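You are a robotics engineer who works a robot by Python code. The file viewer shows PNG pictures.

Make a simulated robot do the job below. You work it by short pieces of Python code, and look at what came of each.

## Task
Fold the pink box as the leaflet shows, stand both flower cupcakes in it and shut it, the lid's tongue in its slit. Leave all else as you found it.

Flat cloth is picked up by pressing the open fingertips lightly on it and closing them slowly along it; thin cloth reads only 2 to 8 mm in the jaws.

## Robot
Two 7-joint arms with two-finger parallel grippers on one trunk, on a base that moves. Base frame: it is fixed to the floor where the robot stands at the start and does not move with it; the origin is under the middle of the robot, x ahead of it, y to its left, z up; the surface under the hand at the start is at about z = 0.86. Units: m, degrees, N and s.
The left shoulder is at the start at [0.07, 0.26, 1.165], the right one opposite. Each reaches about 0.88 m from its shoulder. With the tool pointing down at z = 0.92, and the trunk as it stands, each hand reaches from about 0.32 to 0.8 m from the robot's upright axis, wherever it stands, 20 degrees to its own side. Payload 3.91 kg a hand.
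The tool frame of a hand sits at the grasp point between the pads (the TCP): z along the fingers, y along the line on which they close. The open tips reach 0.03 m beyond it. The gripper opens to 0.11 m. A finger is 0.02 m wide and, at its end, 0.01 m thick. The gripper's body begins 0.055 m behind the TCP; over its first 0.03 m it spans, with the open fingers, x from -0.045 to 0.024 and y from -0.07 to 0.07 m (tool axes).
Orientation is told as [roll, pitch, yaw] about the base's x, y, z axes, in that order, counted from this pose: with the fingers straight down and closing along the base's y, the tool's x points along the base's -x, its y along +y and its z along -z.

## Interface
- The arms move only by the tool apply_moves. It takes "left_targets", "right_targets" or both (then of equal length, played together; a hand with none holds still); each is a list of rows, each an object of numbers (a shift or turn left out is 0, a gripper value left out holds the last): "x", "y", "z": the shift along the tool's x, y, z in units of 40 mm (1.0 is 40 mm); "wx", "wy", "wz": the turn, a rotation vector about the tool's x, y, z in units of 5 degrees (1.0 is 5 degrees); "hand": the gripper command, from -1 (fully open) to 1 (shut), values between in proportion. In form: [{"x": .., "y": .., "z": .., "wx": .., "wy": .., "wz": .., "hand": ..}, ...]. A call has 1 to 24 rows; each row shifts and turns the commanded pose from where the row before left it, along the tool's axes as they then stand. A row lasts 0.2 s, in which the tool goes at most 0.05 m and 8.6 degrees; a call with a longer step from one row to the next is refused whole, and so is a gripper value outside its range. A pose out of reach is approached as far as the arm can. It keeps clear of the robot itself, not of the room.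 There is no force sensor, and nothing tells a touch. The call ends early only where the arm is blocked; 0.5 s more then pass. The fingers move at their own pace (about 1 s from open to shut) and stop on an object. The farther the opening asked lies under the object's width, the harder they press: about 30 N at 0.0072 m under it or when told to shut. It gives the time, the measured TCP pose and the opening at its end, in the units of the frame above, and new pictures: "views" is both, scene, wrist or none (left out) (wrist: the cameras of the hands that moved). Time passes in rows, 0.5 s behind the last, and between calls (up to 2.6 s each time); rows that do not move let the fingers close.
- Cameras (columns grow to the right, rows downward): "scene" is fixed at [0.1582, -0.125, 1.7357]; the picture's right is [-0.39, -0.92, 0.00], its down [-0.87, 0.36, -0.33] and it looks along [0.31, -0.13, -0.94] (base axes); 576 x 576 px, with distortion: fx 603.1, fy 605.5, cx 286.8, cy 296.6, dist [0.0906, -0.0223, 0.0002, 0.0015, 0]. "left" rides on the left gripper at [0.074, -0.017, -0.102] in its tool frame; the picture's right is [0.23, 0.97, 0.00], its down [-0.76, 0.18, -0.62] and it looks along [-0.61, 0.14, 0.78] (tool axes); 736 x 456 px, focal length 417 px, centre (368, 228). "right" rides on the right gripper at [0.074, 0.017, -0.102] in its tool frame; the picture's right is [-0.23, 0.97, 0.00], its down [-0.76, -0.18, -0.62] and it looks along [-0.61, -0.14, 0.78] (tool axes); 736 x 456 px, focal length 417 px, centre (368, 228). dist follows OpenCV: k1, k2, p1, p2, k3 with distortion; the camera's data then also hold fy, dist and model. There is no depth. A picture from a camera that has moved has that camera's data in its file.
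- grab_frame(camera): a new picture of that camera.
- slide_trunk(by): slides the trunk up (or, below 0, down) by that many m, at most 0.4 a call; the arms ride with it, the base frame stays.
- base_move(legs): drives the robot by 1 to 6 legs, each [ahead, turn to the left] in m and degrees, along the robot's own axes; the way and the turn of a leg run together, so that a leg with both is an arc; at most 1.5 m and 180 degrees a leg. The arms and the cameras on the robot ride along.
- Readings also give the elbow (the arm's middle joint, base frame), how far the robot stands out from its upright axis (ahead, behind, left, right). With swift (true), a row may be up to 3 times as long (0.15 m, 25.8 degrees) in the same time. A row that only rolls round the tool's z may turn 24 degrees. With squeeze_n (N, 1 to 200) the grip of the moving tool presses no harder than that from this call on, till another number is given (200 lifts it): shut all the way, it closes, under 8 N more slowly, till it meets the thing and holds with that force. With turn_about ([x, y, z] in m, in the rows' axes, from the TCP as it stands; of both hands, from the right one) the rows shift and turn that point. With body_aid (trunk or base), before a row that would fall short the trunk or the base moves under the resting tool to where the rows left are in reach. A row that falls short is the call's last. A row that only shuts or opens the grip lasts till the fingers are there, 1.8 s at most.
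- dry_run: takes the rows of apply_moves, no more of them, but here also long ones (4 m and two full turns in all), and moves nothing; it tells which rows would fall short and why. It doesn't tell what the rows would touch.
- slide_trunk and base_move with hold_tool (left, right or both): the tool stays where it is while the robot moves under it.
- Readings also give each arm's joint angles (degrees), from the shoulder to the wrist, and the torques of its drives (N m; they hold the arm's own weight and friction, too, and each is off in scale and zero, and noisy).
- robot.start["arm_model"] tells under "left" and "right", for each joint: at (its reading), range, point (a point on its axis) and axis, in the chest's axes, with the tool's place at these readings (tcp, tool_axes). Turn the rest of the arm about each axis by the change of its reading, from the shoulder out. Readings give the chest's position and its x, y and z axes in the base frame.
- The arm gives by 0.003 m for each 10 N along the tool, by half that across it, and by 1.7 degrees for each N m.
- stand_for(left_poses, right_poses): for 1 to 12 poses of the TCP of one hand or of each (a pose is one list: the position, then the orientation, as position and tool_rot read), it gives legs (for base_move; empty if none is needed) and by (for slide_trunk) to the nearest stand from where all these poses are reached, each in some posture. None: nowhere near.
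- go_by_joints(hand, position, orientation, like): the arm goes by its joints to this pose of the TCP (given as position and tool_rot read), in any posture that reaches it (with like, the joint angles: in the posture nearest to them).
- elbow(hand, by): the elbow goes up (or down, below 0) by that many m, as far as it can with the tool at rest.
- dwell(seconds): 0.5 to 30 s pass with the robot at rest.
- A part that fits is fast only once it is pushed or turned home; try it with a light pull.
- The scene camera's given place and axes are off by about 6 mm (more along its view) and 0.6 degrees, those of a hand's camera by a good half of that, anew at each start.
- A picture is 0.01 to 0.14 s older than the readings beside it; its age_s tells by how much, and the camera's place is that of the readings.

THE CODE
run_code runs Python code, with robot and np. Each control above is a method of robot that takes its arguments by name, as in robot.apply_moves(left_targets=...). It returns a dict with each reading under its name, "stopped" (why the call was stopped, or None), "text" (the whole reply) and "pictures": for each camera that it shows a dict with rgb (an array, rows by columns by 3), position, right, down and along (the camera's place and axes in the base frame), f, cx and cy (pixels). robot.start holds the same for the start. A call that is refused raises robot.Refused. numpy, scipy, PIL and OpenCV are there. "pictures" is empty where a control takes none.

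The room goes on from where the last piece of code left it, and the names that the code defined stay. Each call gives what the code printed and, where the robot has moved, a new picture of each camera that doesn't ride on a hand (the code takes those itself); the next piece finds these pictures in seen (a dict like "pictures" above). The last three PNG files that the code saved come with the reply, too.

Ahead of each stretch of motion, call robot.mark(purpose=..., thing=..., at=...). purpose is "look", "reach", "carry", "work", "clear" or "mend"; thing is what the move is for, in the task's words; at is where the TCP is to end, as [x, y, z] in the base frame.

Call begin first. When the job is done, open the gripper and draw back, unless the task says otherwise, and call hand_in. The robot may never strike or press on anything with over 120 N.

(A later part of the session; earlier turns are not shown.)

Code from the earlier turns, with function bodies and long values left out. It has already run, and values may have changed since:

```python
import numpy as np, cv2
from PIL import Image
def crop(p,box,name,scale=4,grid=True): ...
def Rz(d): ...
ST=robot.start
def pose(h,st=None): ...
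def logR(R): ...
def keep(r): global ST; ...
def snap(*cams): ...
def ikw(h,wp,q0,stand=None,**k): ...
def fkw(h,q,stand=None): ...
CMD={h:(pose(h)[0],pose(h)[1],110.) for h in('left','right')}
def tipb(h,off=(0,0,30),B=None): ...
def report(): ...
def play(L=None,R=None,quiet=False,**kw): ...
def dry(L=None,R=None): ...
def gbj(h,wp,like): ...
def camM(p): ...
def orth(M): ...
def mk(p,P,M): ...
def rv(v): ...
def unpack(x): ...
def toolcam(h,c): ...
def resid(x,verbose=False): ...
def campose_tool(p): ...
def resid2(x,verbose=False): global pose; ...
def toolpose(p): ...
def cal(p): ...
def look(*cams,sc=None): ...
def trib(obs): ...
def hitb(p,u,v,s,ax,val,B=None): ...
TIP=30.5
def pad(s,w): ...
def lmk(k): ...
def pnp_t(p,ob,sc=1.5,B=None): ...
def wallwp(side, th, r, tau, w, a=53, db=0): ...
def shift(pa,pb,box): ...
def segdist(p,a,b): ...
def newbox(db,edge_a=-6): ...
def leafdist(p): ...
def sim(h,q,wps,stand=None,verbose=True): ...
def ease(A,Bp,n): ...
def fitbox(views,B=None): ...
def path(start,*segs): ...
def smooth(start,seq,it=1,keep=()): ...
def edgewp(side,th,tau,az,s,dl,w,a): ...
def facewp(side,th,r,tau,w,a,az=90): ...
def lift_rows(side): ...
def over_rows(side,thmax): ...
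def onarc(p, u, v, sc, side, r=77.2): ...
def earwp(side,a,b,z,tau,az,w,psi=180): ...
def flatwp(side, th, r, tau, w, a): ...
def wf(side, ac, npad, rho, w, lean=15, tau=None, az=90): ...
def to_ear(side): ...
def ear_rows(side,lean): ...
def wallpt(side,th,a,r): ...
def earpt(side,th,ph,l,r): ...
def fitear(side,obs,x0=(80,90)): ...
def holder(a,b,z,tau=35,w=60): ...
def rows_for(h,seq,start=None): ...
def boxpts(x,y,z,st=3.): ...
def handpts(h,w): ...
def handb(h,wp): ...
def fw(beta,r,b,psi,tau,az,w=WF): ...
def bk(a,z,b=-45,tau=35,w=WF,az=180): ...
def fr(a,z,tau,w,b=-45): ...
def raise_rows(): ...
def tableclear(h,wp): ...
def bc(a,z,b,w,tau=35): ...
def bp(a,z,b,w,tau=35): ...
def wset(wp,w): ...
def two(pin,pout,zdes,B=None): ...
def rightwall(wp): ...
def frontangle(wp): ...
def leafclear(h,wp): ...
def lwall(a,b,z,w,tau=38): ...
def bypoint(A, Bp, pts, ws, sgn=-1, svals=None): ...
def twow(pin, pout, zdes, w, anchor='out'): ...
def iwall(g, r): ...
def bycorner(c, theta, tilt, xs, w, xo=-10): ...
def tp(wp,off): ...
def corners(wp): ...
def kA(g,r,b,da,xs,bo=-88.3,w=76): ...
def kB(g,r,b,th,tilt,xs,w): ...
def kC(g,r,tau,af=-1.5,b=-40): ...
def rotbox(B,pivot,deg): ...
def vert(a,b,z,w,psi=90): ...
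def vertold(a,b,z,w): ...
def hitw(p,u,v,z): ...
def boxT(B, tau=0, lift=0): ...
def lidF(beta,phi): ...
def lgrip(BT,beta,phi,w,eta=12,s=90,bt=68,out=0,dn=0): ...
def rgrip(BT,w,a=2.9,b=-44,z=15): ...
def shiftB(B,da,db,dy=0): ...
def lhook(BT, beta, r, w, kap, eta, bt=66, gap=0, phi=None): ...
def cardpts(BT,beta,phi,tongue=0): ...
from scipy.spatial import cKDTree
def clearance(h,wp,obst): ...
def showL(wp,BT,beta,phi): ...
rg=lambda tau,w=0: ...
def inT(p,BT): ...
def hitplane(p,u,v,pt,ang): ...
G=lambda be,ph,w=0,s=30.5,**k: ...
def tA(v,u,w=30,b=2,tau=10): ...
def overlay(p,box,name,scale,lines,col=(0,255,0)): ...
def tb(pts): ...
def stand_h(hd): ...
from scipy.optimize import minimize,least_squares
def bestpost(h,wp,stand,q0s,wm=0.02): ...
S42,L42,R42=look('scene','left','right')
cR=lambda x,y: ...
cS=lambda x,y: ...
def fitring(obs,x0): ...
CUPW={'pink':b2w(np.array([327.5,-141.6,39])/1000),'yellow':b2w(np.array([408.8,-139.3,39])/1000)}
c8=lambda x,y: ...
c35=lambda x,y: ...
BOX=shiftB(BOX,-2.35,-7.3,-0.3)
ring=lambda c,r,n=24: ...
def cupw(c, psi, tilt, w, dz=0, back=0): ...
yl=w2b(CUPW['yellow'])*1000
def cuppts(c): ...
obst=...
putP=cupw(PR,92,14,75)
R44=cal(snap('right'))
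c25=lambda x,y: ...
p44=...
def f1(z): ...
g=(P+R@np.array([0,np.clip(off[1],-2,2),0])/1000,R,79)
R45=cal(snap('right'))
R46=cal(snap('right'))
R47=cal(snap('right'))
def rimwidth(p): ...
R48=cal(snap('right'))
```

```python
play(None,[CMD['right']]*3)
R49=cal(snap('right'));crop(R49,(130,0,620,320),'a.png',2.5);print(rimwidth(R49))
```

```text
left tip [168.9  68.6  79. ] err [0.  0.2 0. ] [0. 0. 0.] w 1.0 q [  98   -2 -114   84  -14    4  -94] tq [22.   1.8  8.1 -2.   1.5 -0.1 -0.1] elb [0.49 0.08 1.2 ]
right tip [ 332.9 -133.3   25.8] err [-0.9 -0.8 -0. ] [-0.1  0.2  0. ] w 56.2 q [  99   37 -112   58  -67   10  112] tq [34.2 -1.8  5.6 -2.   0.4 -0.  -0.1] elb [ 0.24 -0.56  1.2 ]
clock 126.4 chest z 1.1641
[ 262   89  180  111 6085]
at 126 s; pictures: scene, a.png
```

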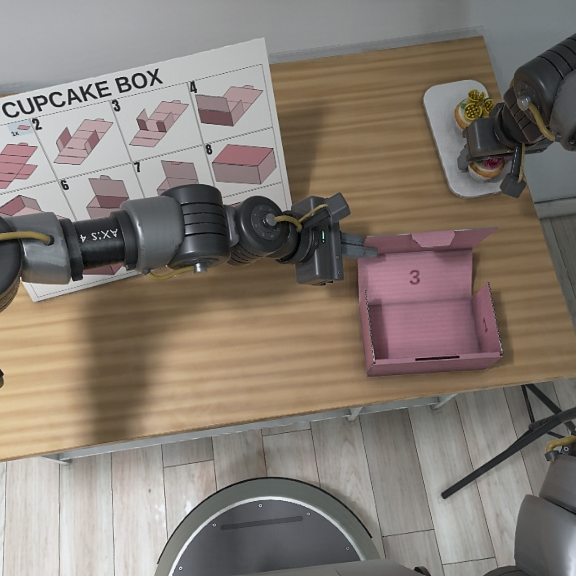

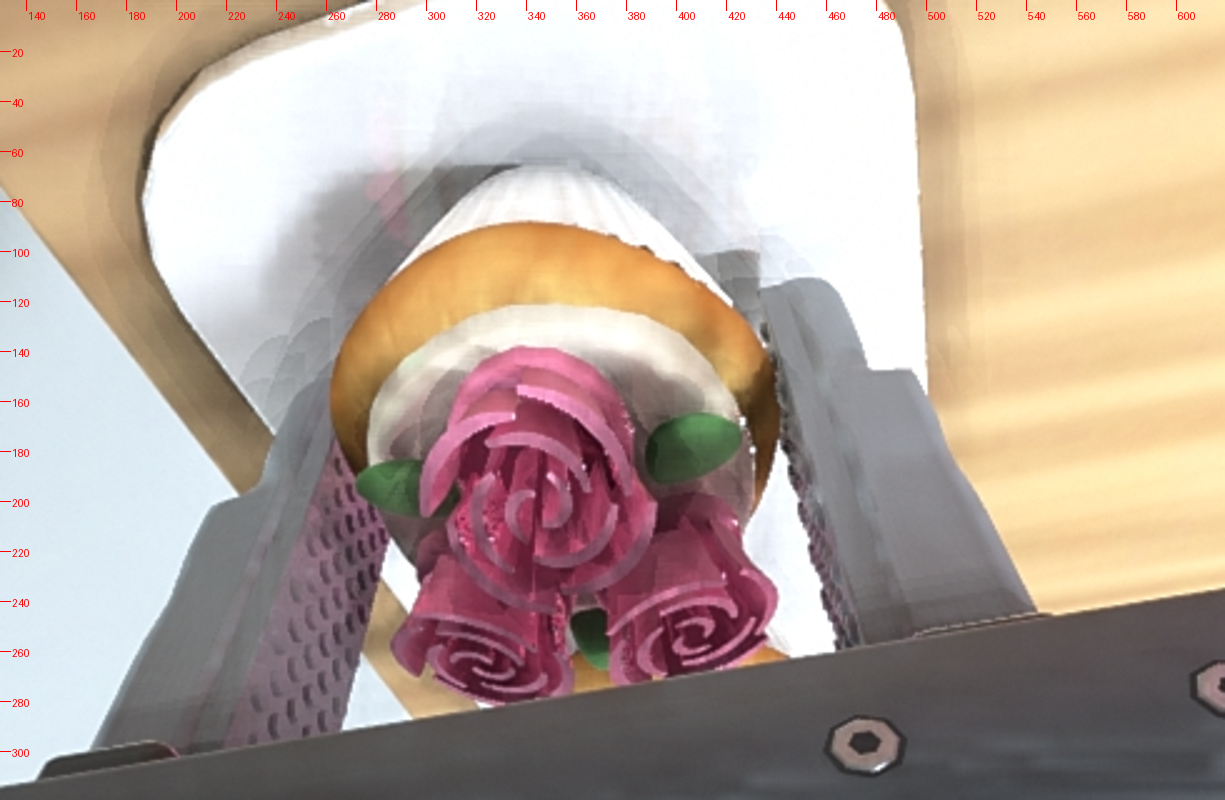

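```python
robot.mark(purpose='mend',thing='pink flower cupcake',at=[float(v) for v in g[0]])
play(None,[(g[0],g[1],63.0)],squeeze_n=200)
R50=cal(snap('right'));print(rimwidth(R50))
play(None,[CMD['right']]*3)
R51=cal(snap('right'));crop(R51,(130,0,620,320),'a.png',2.5);print(rimwidth(R51))
```

```text
left tip [168.9  68.5  79. ] err [0.1 0.1 0. ] [0. 0. 0.] w 1.0 q [  98   -2 -114   84  -14    4  -94] tq [22.1  1.6  8.3 -1.8  1.4 -0.1 -0.2] elb [0.49 0.08 1.2 ]
right tip [ 332.5 -132.7   24.5] err [-1.2 -0.2 -1.3] [-0.1  0.2  0. ] w 63.0 q [  99   37 -112   58  -67   10  112] tq [35.  -2.8  5.9 -1.8  0.5 -0.1 -0. ] elb [ 0.23 -0.56  1.2 ]
clock 126.9 chest z 1.1641
[ 255   89  197  110 6701]
left tip [168.9  68.5  79. ] err [0.1 0.1 0. ] [0. 0. 0.] w 1.0 q [  98   -2 -114   84  -14    4  -94] tq [22.3  1.5  7.6 -1.8  1.5 -0.1 -0. ] elb [0.49 0.08 1.2 ]
right tip [ 332.5 -132.6   24.4] err [-1.2 -0.1 -1.4] [-0.1  0.2  0. ] w 63.4 q [  99   37 -112   58  -67   10  112] tq [35.8 -2.4  5.9 -1.7  0.4 -0.1 -0. ] elb [ 0.23 -0.56  1.2 ]
clock 127.6 chest z 1.1641
[ 252   89  202  110 6904]
at 128 s; pictures: scene, a.png
```

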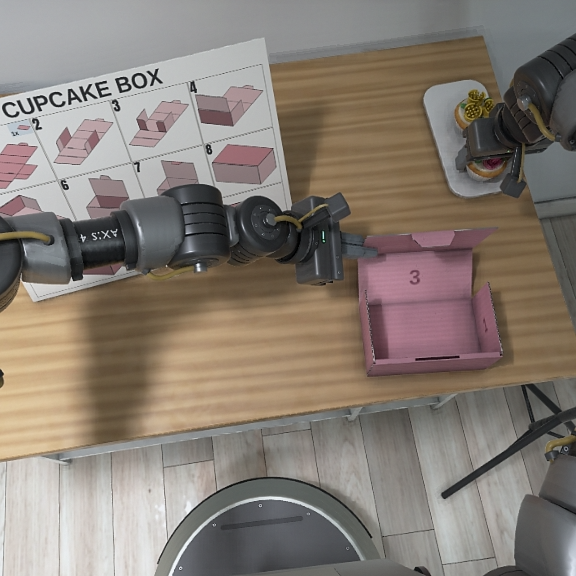

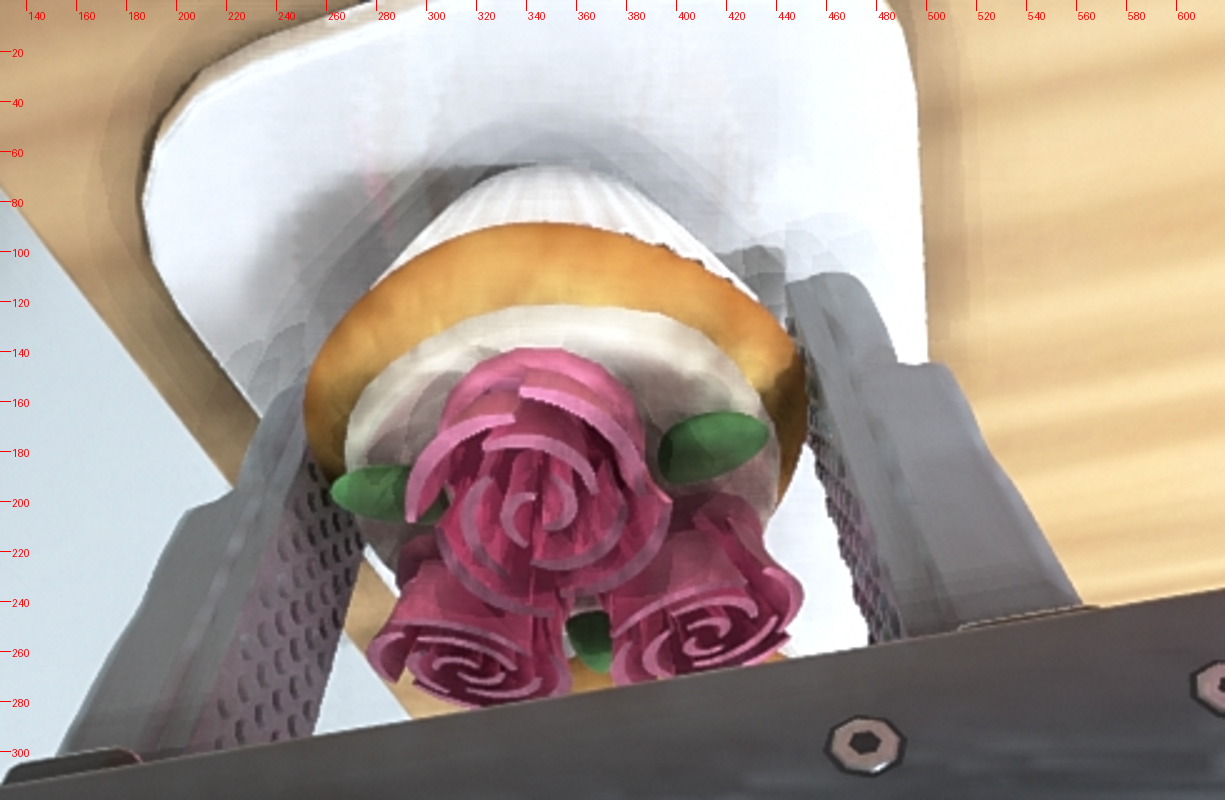

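```python
WG=59.7
lift=lambda wp,dz,da=0,w=None:(wp[0]+Rz(BOX['yaw'])@np.array([da,0,dz])/1000,wp[1],wp[2] if w is None else w)
robot.mark(purpose='carry',thing='pink flower cupcake',at=[float(v) for v in putP[0]])
play(None,[(g[0],g[1],WG),(g[0],g[1],WG),lift(g,4,0,WG),lift(g,13,-1,WG),lift(g,26,-5,WG)])
R52=cal(snap('right'));crop(R52,(130,0,620,320),'a.png',2.5);print(rimwidth(R52))
```

```text
left tip [169.   68.6  79. ] err [0.1 0.3 0. ] [0. 0. 0.] w 1.0 q [  98   -2 -114   84  -14    4  -94] tq [22.2  1.4  7.9 -2.1  1.5 -0.  -0.1] elb [0.49 0.08 1.2 ]
right tip [ 328.3 -131.6   53.2] err [-0.7  0.9  1.3] [-0.1 -0.3  0. ] w 63.0 q [ 102   38 -110   61  -70    9  113] tq [35.  -2.4  6.1 -1.3  0.4 -0.1  0. ] elb [ 0.23 -0.56  1.22]
clock 130.0 chest z 1.1641
[ 263   80   56   77 1287]
at 130 s; pictures: scene, a.png
```

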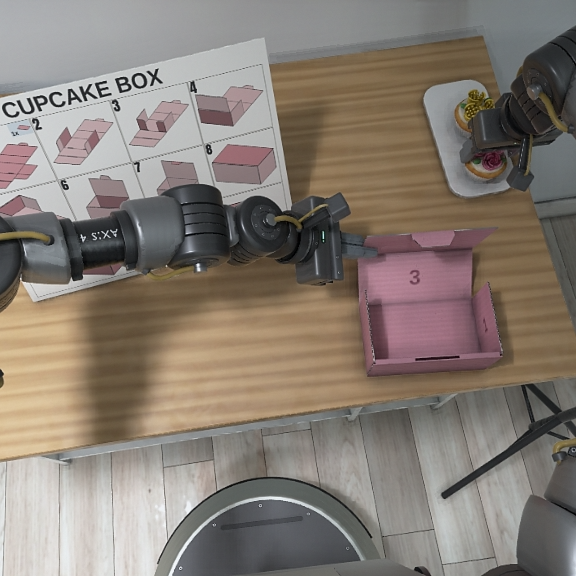

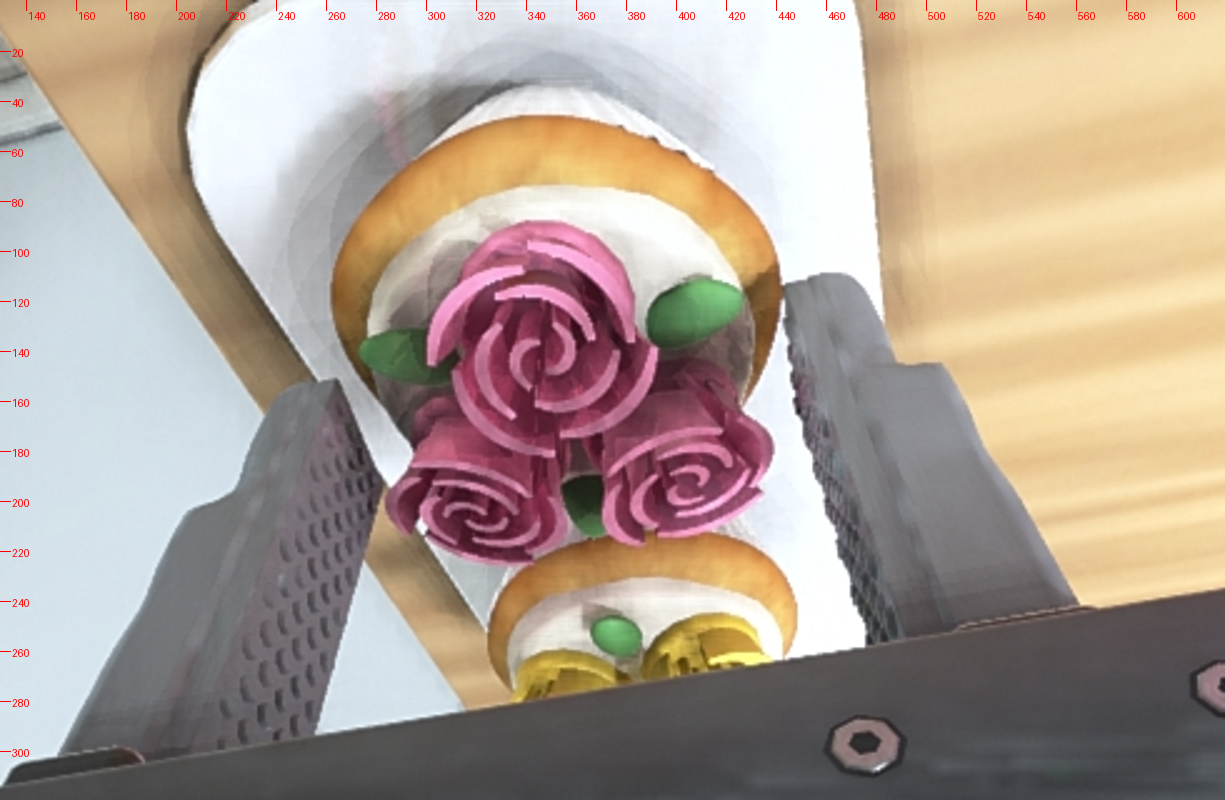

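```python
print(CMD['right'][2]);print(ST['text'])
print(rows_for('right',[(g[0],g[1],WG)],start=(g[0],g[1],63.0))[0])
S52=cal(snap('scene'))
p52=[(331,290),(342,235),(385,180),(460,132),(545,114),(630,128),(715,172),(765,225),(781,285),(770,350),(350,365)]
X=np.array([hitb(R52,*c25(*x),1,2,39) for x in p52]);s=least_squares(lambda c:np.hypot(X[:,0]-c[0],X[:,1]-c[1])-c[2],[330,-132,35]);print(np.round(s.x,1),np.round(s.fun,1))
X=np.array([hitb(R44,*c25(*x),1,2,39) for x in p44]);s=least_squares(lambda c:np.hypot(X[:,0]-c[0],X[:,1]-c[1])-c[2],[330,-132,35]);print(np.round(s.x,1),np.round(s.fun,1))
```

```text
59.7
clock: 130.0
left_position: [0.4501, -0.3479, 0.9562]
left_tool_rot: [-16.4, 50.6, 58.3]
left_gripper_width: 0.001
left_joint angles: [97.5, -2.0, -113.7, 84.1, -14.3, 4.1, -93.7]
left_joint torques: [22.23, 1.4, 7.89, -2.06, 1.49, -0.03, -0.11]
left_elbow: [0.4925, 0.0806, 1.2012]
right_position: [0.5242, -0.6103, 0.9412]
right_tool_rot: [-0.1, -14.3, -15.9]
right_gripper_width: 0.063
right_joint angles: [101.7, 38.3, -110.3, 60.6, -69.7, 9.0, 113.2]
right_joint torques: [35.05, -2.35, 6.09, -1.33, 0.39, -0.06, 0.01]
right_elbow: [0.2278, -0.5631, 1.2208]
right joints allow a turn about the tool's z of: [70.0, -300.0]
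trunk travel left (down, up): [-0.674, 0.266]
robot x, y, heading: [-0.0008, 0.0007, -16.9]
stands out: [0.708, 0.284, 0.323, 0.547]
chest position: [0.0008, -0.0003, 1.1641]
chest axes: [[0.9571, -0.2899, -0.0002], [0.2899, 0.9571, 0.0002], [0.0002, -0.0003, 1.0]]
[{'x': 0.0, 'y': 0.0, 'z': 0.0, 'wx': 0.0, 'wy': 0.0, 'wz': 0.0, 'hand': -0.08545454545454545}]
[ 327.1 -133.1   33.9] [ 0.1  0.4  0.1  0.2  0.1 -0.5 -0.5  0.3  0.2  0.1 -0.5]
[ 330.4 -133.2   35.2] [ 0.3  0.1 -0.1  0.1  0.3  0.3 -0.2 -0.7 -0.3  0.3  0.2  0.1 -0.5]
at 130 s; pictures: none, as the robot has not moved
```

```python
A=Image.new('RGB',(1400,700))
for i,p in enumerate((S42,S52)):
    crop(p,(450,120,520,190),'t.png',10);A.paste(Image.open('t.png'),(700*i,0))
import os;os.remove('t.png');A.save('a.png')
```

```text
at 130 s; pictures: a.png
```

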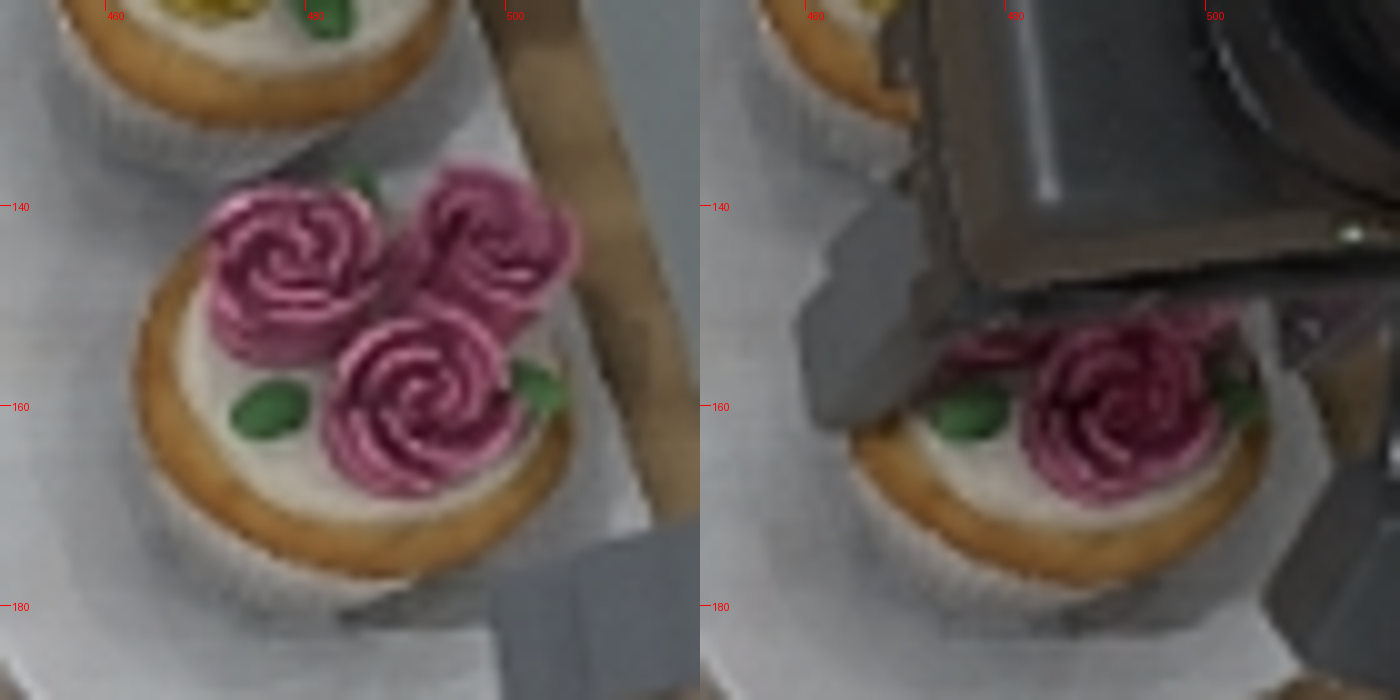

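```python
g=lift(g,0,-0.8)
robot.mark(purpose='mend',thing='pink flower cupcake',at=[float(v) for v in g[0]])
play(None,[lift(g,26,-4,80),lift(g,14,-2,80),lift(g,4,0,80),lift(g,0,0,80),lift(g,0,0,58)])
R53=cal(snap('right'));print(rimwidth(R53))
if ST['right_gripper_width']<0.0605:
    robot.mark(purpose='carry',thing='pink flower cupcake',at=[float(v) for v in putP[0]])
    play(None,[lift(g,3,0,58),lift(g,9,-1,58)])
R54=cal(snap('right'));crop(R54,(130,0,620,320),'a.png',2.5);print(rimwidth(R54))
```

```text
left tip [168.9  68.6  79. ] err [0.  0.2 0. ] [0. 0. 0.] w 1.0 q [  98   -2 -114   84  -14    4  -94] tq [22.3  1.7  7.8 -1.9  1.5 -0.1 -0. ] elb [0.49 0.08 1.2 ]
right tip [ 332.3 -133.4   26.6] err [-0.9 -0.9  0.7] [-0.1 -0.3  0. ] w 59.6 q [  99   38 -110   58  -67    8  112] tq [35.6 -2.6  5.9 -1.3  0.4 -0.1 -0. ] elb [ 0.23 -0.56  1.2 ]
clock 132.1 chest z 1.1641
[ 255   83  192  112 6595]
left tip [169.   68.6  78.9] err [ 0.2  0.2 -0.1] [0. 0. 0.] w 1.0 q [  98   -2 -114   84  -14    4  -94] tq [22.6  1.8  8.4 -1.9  1.5 -0.  -0.1] elb [0.49 0.08 1.2 ]
right tip [ 331.4 -132.6   37.8] err [-0.8 -0.1  2.9] [-0.1 -0.3  0. ] w 58.9 q [ 100   38 -110   59  -68    8  113] tq [35.8 -3.5  6.1 -1.7  0.4  0.  -0.1] elb [ 0.23 -0.56  1.21]
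clock 132.9 chest z 1.1641
[ 257   83  189  112 6449]
at 133 s; pictures: scene, a.png
```

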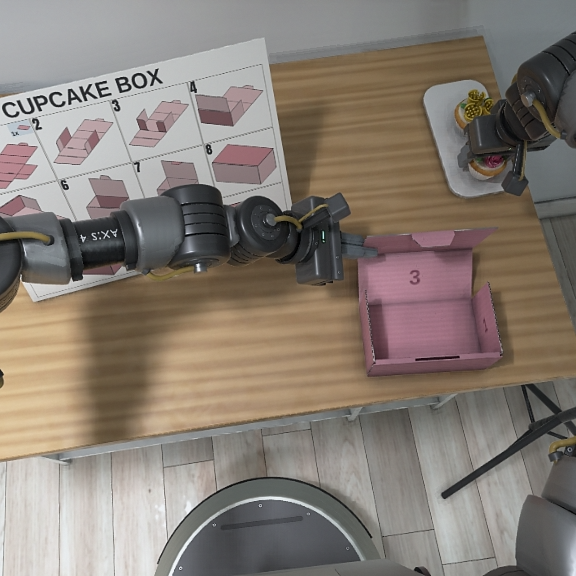

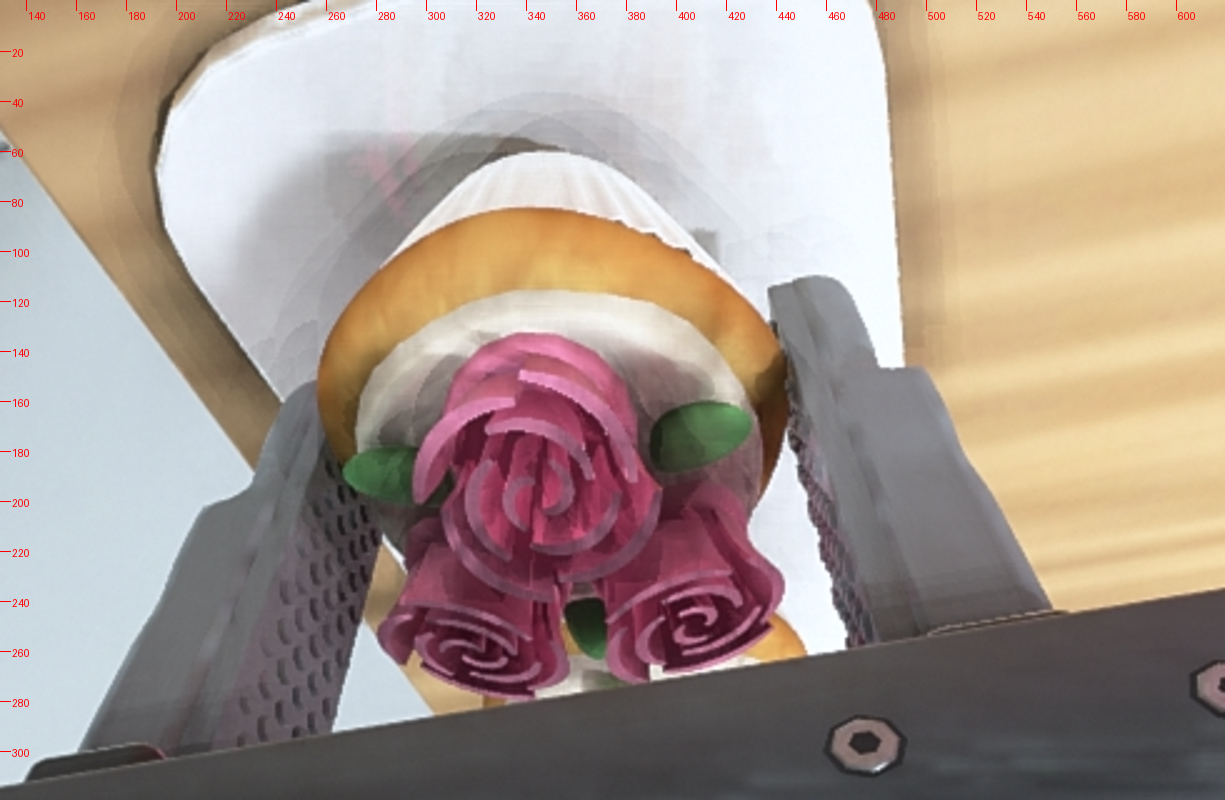

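```python
from scipy.interpolate import PchipInterpolator
def flow(keys,n,mk,e0=0.25,e1=0.3):
    # keys: rows of numbers; eased spline through them, mk(row)->waypoint
    K=np.array(keys,float);d=np.r_[0,np.cumsum(np.maximum(np.linalg.norm(np.diff(K[:,:3],axis=0),axis=1),np.abs(np.diff(K[:,3]))*4.5))];f=PchipInterpolator(d/d[-1],K)
    t=(np.arange(n)+0.5)/n;v=np.minimum(1,np.minimum(t/e0 if e0 else 1,(1-t)/e1 if e1 else 1)**0.7);s=np.cumsum(v)/v.sum()
    return [mk(f(x)) for x in s],[f(x) for x in s]
c0=tp(CMD['right'],(0,0,TIP-14));print(np.round(c0,1))
keys=[[*c0,3],[318,-137,76,6],[255,-155,108,22],[175,-172,123,48],[100,-140,126,76],[68,-80,125,90],[63.5,-46,112,92],[63.5,-43,80,92],[63.5,-43,40,92]]
seqR,K=flow(keys,20,lambda k:cupw(k[:3],k[3],14,58))
prev=CMD['right']
for wp,k in zip(seqR,K):
    cp=cuppts(k[:3]);dc={n:round(cKDTree(O).query(cp)[0].min()*1000) for n,O in dict(obst,y=cuppts(yl)).items()}
    print(np.round(k),round(np.linalg.norm(wp[0]-prev[0])*1000),round(np.degrees(np.linalg.norm(logR(prev[1].T@wp[1]))),1),clearance('right',wp,obst),{n:v for n,v in dc.items() if v<20});prev=wp
dry(None,seqR)
```

```text
[ 328.8 -132.7   48. ]
[ 327. -133.   55.    3.] 7 0.5 {} {'y': 19}
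[ 322. -136.   69.    5.] 15 1.4 {} {}
[ 311. -139.   83.    8.] 18 2.9 {} {}
[ 288. -146.   97.   14.] 28 5.7 {} {}
[ 258. -154.  107.   21.] 33 7.7 {} {}
[ 233. -161.  114.   29.] 27 7.5 {} {}
[ 209. -167.  119.   36.] 24 7.5 {} {}
[ 187. -171.  122.   44.] 22 7.5 {} {}
[ 166. -171.  124.   51.] 21 7.5 {} {}
[ 145. -166.  125.   59.] 21 7.6 {} {}
[ 124. -157.  126.   66.] 22 7.6 {} {}
[ 105. -144.  126.   74.] 22 7.4 {} {}
[  87. -124.  126.   82.] 27 7.8 {} {}
[ 71. -90. 125.  89.] 37 7.2 {} {'walls': 15}
[ 65. -57. 120.  92.] 35 2.8 {} {'walls': 12}
[ 64. -44. 102.  92.] 21 0.5 {} {'walls': 17}
[ 64. -43.  77.  92.] 25 0.0 {} {'walls': 9}
[ 64. -43.  59.  92.] 18 0.0 {'f+/walls': 14.8} {'walls': 9}
[ 64. -43.  46.  92.] 13 0.0 {'f+/walls': 14.8} {'walls': 9}
[ 64. -43.  40.  92.] 6 0.0 {'f+/walls': 14.8} {'walls': 9}
every row is in reach
at 133 s; pictures: scene
```

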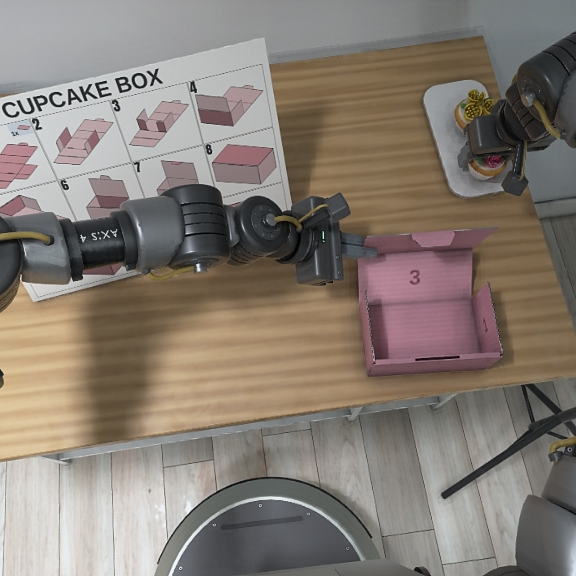

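```python
keys=[[*c0,3],[318,-135,76,6],[255,-146,108,22],[175,-156,123,48],[102,-132,127,76],[66,-78,126,90],[61,-45,113,92],[61,-42,80,92],[61,-42,34.3,92]]
seqR,K=flow(keys,21,lambda k:cupw(k[:3],k[3],14,58),e1=0.35)
bad=[(np.round(k),clearance('right',wp,obst)) for wp,k in zip(seqR,K) if clearance('right',wp,obst)];print(bad)
mind=min(min(cKDTree(obst[n]).query(cuppts(k[:3]))[0].min() for n in('lid','walls','tongue')) for k in K);print(mind)
robot.mark(purpose='carry',thing='pink flower cupcake',at=[float(v) for v in seqR[-1][0]])
if mind>0.007 and all(min(c.values())>9 for _,c in bad):
    play(None,seqR)
    S55,L55,R55=look('scene','left','right');print(rimwidth(R55))
```

```text
[(array([ 61., -42.,  66.,  92.]), {'f+/walls': 12.3}), (array([ 61., -42.,  50.,  92.]), {'f+/walls': 12.3}), (array([ 61., -42.,  39.,  92.]), {'f+/walls': 12.3}), (array([ 61., -42.,  34.,  92.]), {'f+/walls': 12.3})]
0.0102374399935709
left tip [169.   68.6  79. ] err [0.2 0.2 0. ] [0. 0. 0.] w 1.0 q [  98   -2 -114   84  -14    4  -94] tq [22.   1.7  8.2 -1.6  1.5 -0.1 -0. ] elb [0.49 0.08 1.2 ]
right tip [ 61.7 -40.1  21. ] err [ 0.8 -1.4 -0.2] [ 0.2 -0.1  0. ] w 58.9 q [ 112   60 -120  124  -63   10   62] tq [21.5 -5.8  6.7 -0.2  0.5  0.   0. ] elb [ 0.09 -0.63  1.23]
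clock 137.5 chest z 1.1619
[434 165  11  30 186]
at 138 s; pictures: scene, a.png, b.png, c.png
```

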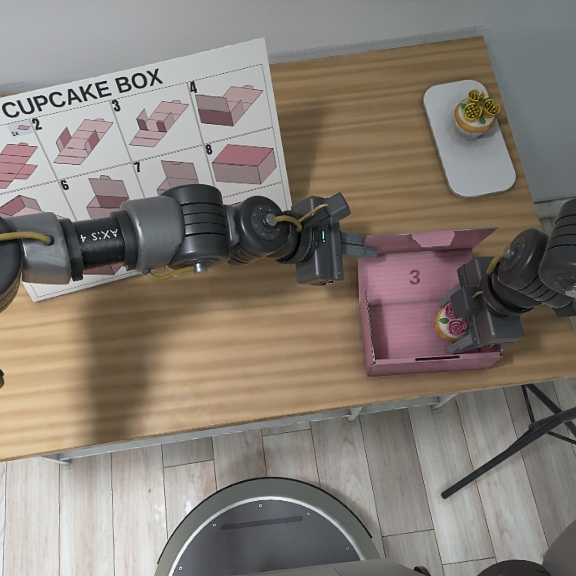

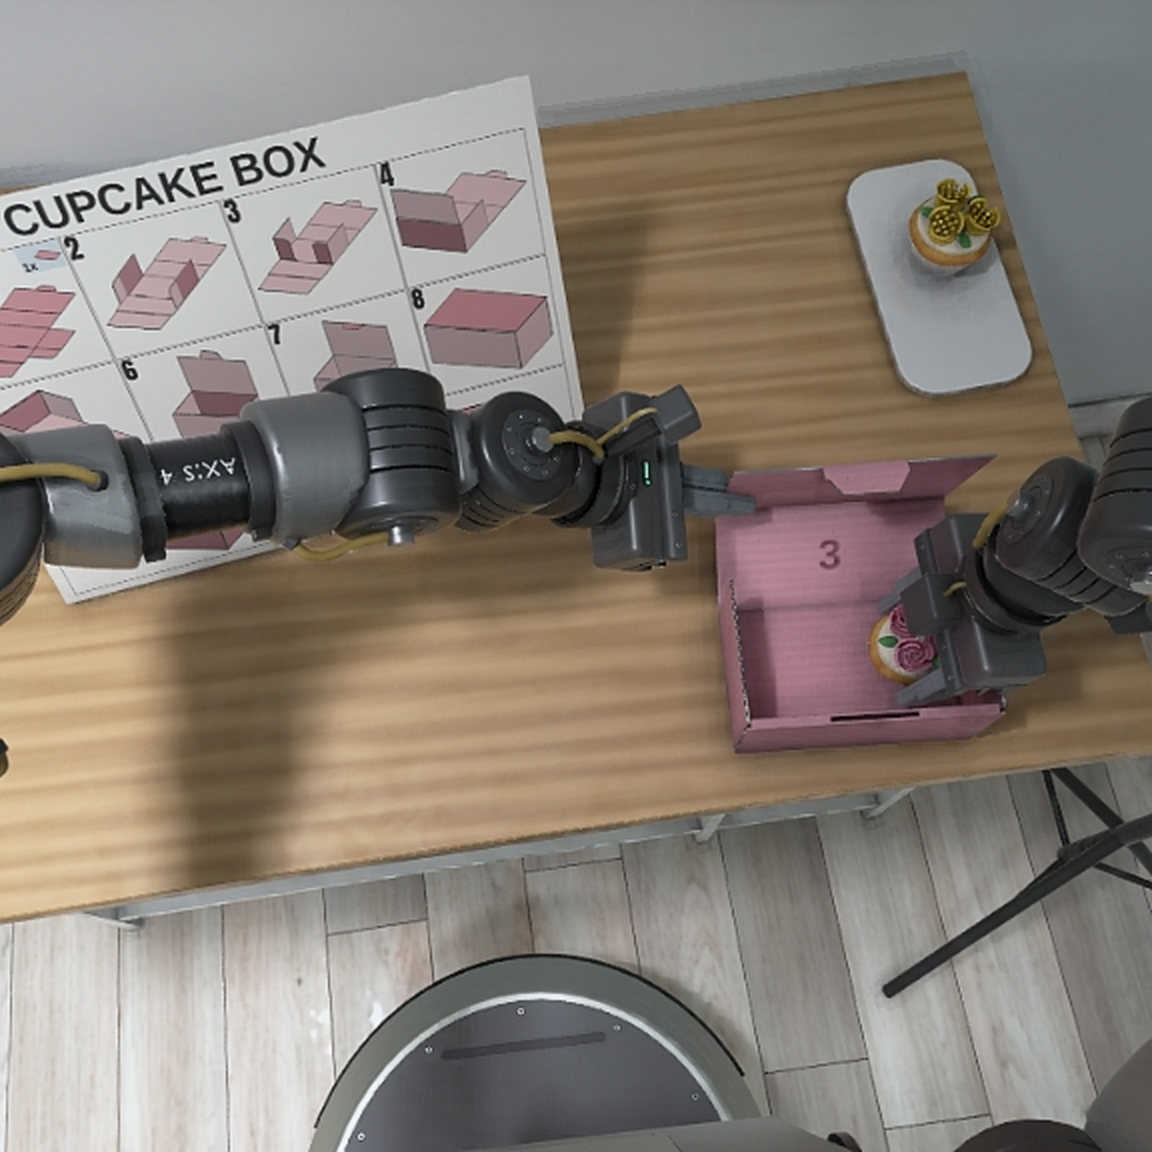

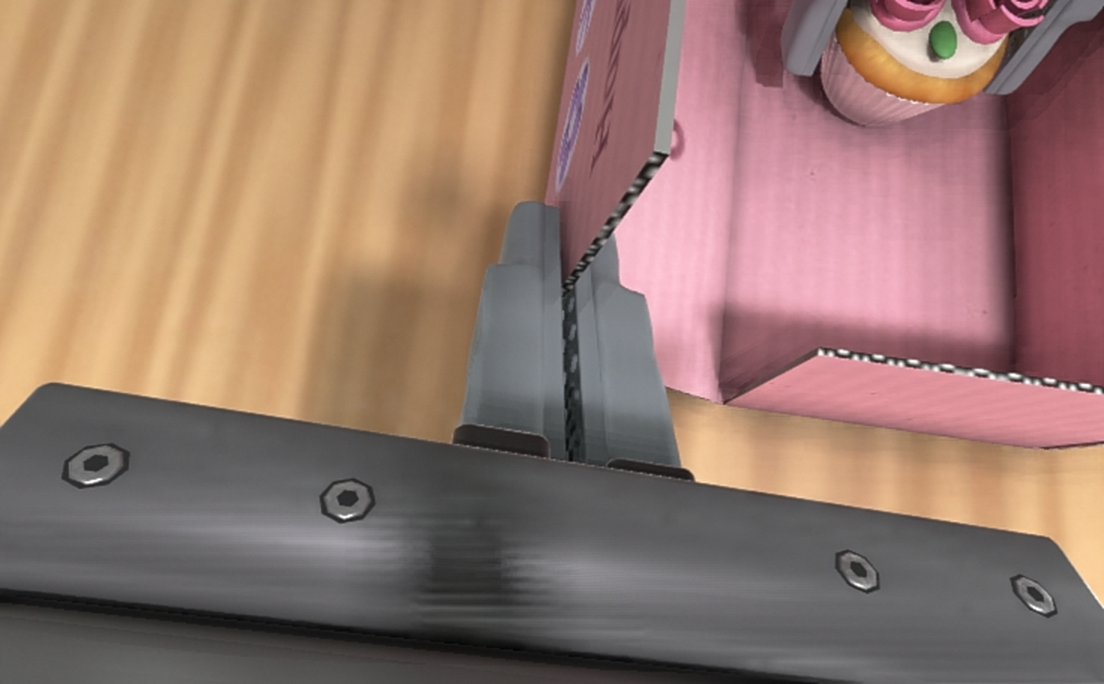

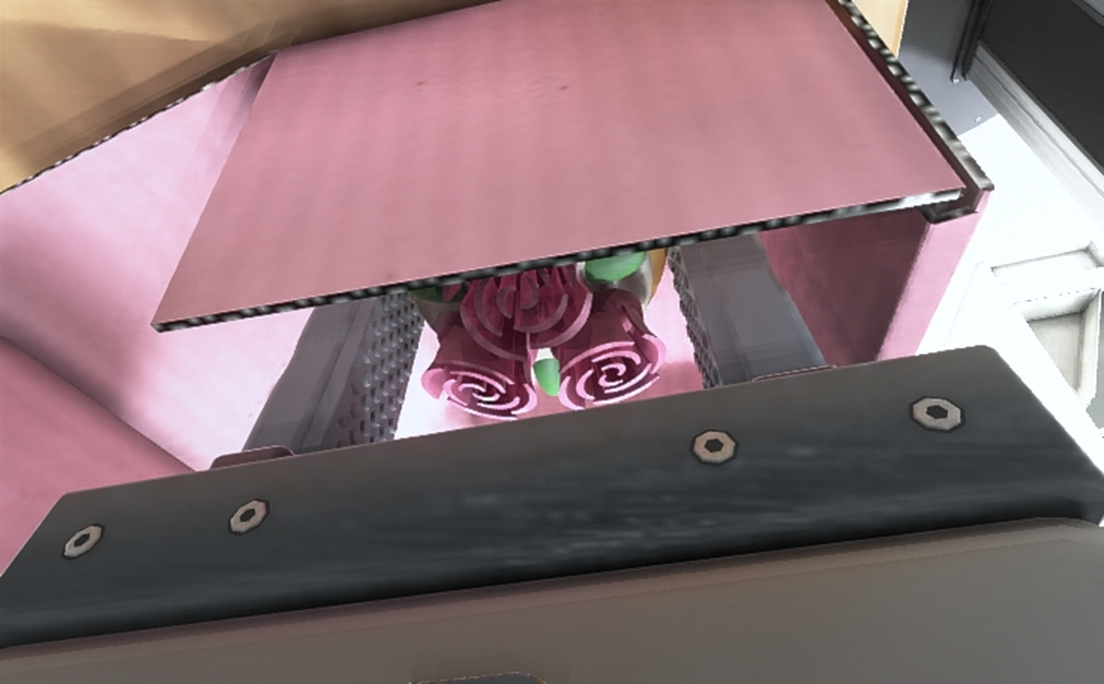

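```python
print(hitb(L55,868,127,1.5,2,1.5))
rel=cupw([61,-42,33.5],92,14,74)
keys=[[61,-42,33.5,92,14,74],[61,-42,70,92,14,74],[62,-46,104,91,14,74],[70,-80,112,86,15,74],[108,-135,114,70,17,80],[185,-160,116,46,19,86],[290,-146,112,24,21,86],[378,-134,92,13,22,86],[403,-130.5,60,12,22,86],[yl[0],yl[1],39.5,12,22,81]]
seqR,K=flow(keys,22,lambda k:cupw(k[:3],k[3],k[4],k[5]),e0=0.15,e1=0.25)
ob2=dict(obst,p=cuppts([61.7,-43,34]),y=cuppts(yl));prev=rel
for wp,k in zip(seqR,K):
    print(np.round(k),round(np.linalg.norm(wp[0]-prev[0])*1000),round(np.degrees(np.linalg.norm(logR(prev[1].T@wp[1]))),1),clearance('right',wp,ob2));prev=wp
dry(None,[rel]+seqR)
```

```text
[ 59.4 -30.1   1.5]
[ 61. -42.  41.  92.  14.  74.] 8 0.0 {'f+/walls': 4.3, 'f+/p': 3.4, 'f-/p': 2.1}
[ 61. -42.  59.  92.  14.  74.] 17 0.0 {'f+/walls': 4.3, 'f+/p': 5.7, 'f-/p': 4.4}
[ 61. -43.  85.  92.  14.  74.] 26 0.2 {'f+/walls': 9.3, 'f+/p': 9.8, 'f-/p': 9.1}
[ 63. -50. 107.  90.  14.  74.] 23 1.5 {}
[ 71. -82. 112.  86.  15.  74.] 33 4.8 {}
[  84. -108.  113.   79.   16.   76.] 30 6.2 {}
[ 102. -130.  114.   72.   17.   79.] 28 7.1 {}
[ 120. -142.  114.   66.   17.   81.] 21 6.7 {}
[ 140. -151.  115.   59.   18.   84.] 21 6.7 {}
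[ 161. -158.  116.   52.   18.   85.] 22 6.6 {}
[ 185. -160.  116.   46.   19.   86.] 23 6.5 {}
[ 212. -158.  116.   39.   20.   86.] 27 6.6 {}
[ 242. -154.  115.   33.   20.   86.] 30 6.6 {}
[ 273. -149.  113.   27.   21.   86.] 31 6.0 {}
[ 303. -144.  111.   22.   21.   86.] 30 4.8 {}
[ 334. -140.  106.   18.   22.   86.] 31 4.4 {}
[ 363. -136.   98.   14.   22.   86.] 30 3.4 {}
[ 383. -133.   89.   13.   22.   86.] 23 1.5 {}
[ 397. -131.   71.   12.   22.   86.] 22 0.6 {'f+/y': 12.9, 'f-/y': 9.2}
[ 405. -130.   56.   12.   22.   86.] 18 0.1 {'f+/y': 10.0, 'f-/y': 8.3}
[ 410. -130.   45.   12.   22.   83.] 12 0.0 {'f+/y': 7.4, 'f-/y': 6.8}
[ 412. -130.   40.   12.   22.   81.] 6 0.0 {'f+/y': 6.2, 'f-/y': 6.2}
every row is in reach
at 138 s; pictures: scene
```

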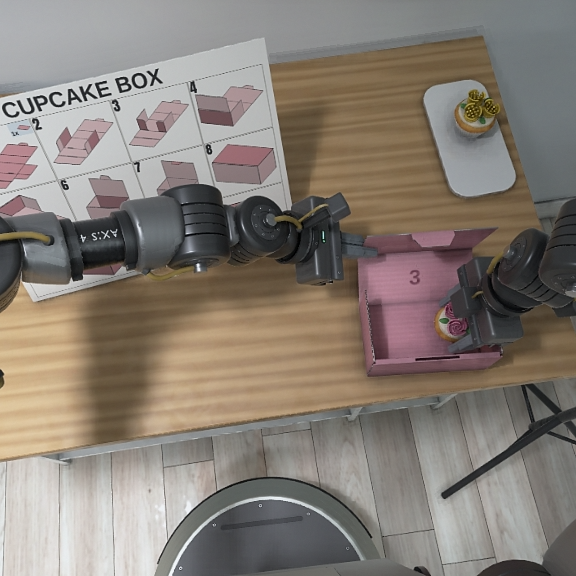

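```python
th=np.linspace(0,2*np.pi,40)
c=tp((pose('right')[0],pose('right')[1],0),(0.5,0,17));print(np.round(c,1))
el=lambda r,z,db=0:tb([[c[0]+0.89*r*np.cos(t),c[1]+db+r*np.sin(t),z] for t in th])
overlay(L55,(510,0,700,110),'a.png',7,[el(34.5,c[2]),el(21.5,1.5)])
X=np.array([hitb(R44,*c25(*x),1,2,6) for x in [(555,165),(500,173),(610,173),(470,188),(640,187)]]);print(np.hypot(X[:,0]-330.4,X[:,1]+133.2))
```

```text
[ 61.8 -43.7  33.5]
[22.7035 23.1482 22.5144 23.0634 22.3233]
at 138 s; pictures: a.png
```

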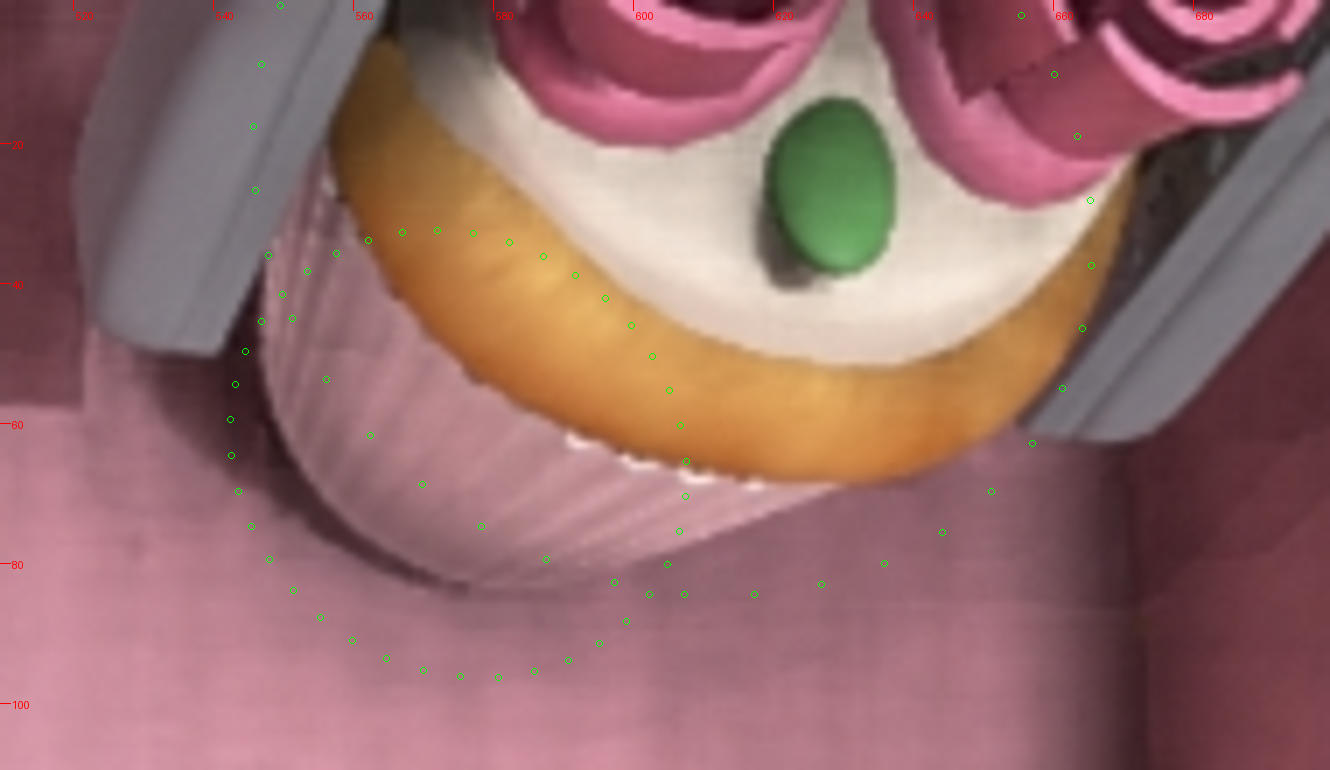

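```python
Pm,Rm=pose('right');w=58.9
tips=np.array([Pm+Rm@np.array([x,s*(w/2+t),TIP])/1000 for s in(-1,1) for x in(-10,10) for t in(0,8)])
overlay(L55,(470,0,736,130),'a.png',5,[tips,tb([[a,b,1.5] for a in(5.65,108.3) for b in np.linspace(-85.7,85.7,12)])])
overlay(S55,(420,280,515,375),'b.png',10,[tips,el(34.5,c[2]),tb([[2.45,s*30,79] for s in(-1,1)])])
overlay(R55,(60,0,700,300),'c.png',2,[tb([[a,-86.5,77.2] for a in(1.4,30,60,90,108.6)]+[[108.6,-86.5,1]])])
```

```text
at 138 s; pictures: a.png, b.png, c.png
```

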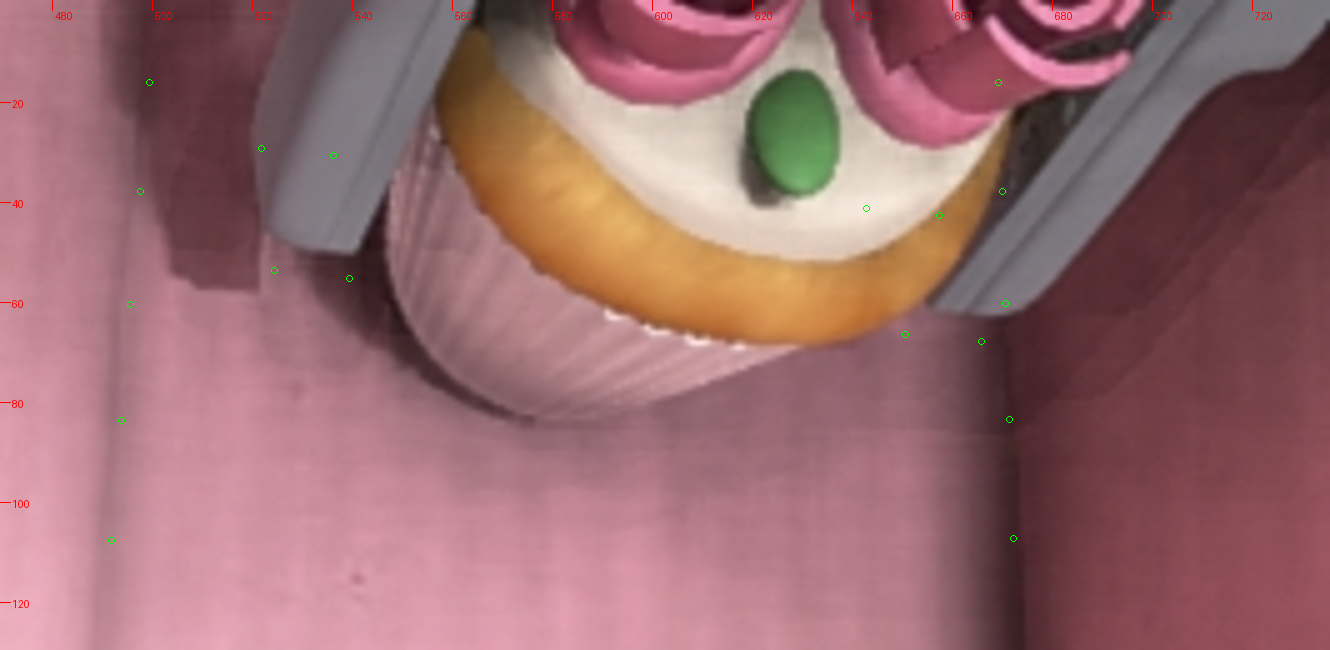

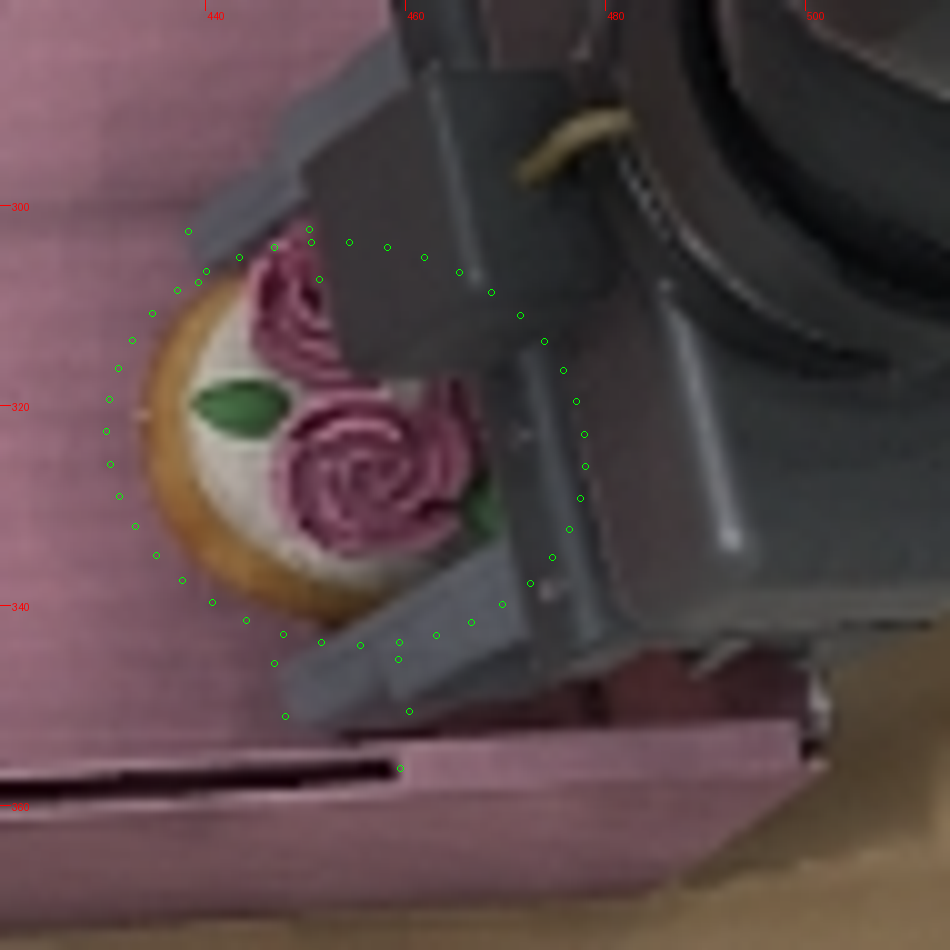

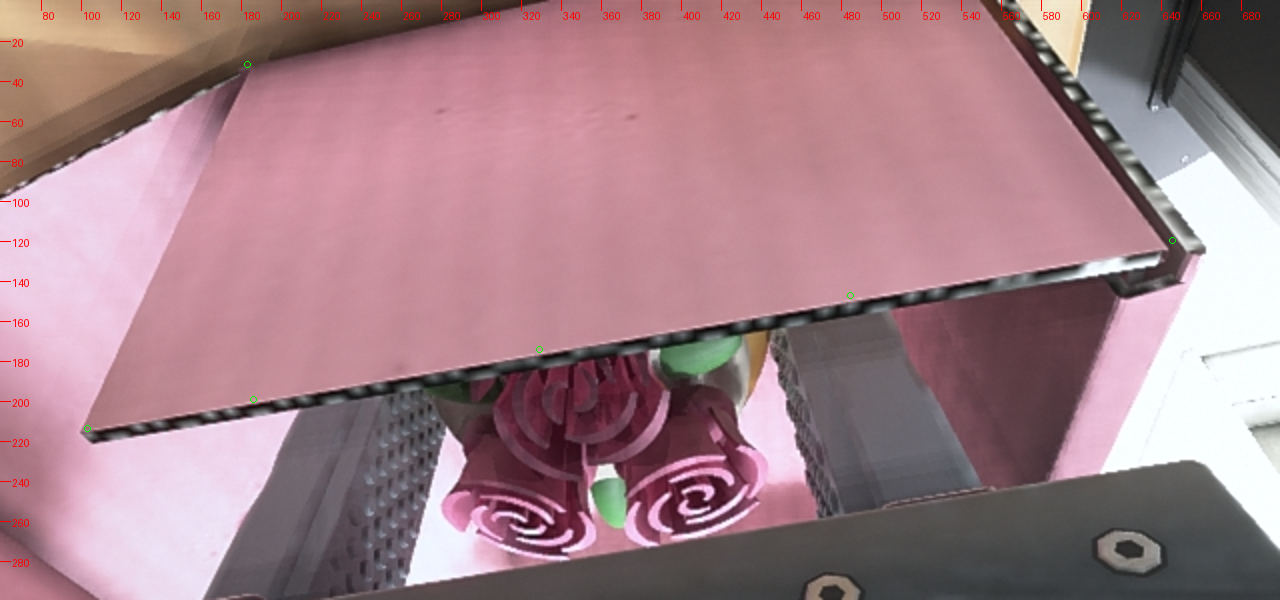

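```python
robot.mark(purpose='clear',thing='pink flower cupcake',at=[float(v) for v in seqR[3][0]])
play(None,[rel,rel]+seqR[:4],quiet=True)
robot.mark(purpose='reach',thing='yellow flower cupcake',at=[float(v) for v in seqR[-1][0]])
play(None,seqR[4:])
S56,L56,R56=look('scene','left','right')
overlay(R56,(130,0,620,320),'c.png',2.5,[ring(CUPW['yellow'],0.0338)])
```

```text
left tip [169.1  68.7  78.9] err [ 0.2  0.3 -0.1] [-0.1  0.1  0. ] w 1.0 q [  98   -2 -114   84  -14    4  -94] tq [21.9  1.   8.4 -1.9  1.3 -0.1 -0. ] elb [0.49 0.08 1.2 ]
right tip [ 416.4 -127.2   28.2] err [-0.4  1.6  1.2] [ 0.  -0.1  0.3] w 83.8 q [  95   25 -122   30  -53   27   98] tq [40.3 -0.5  3.4 -3.3  0.6 -0.1  0. ] elb [ 0.29 -0.5   1.18]
clock 143.5 chest z 1.1642
at 144 s; pictures: scene, a.png, b.png, c.png
```

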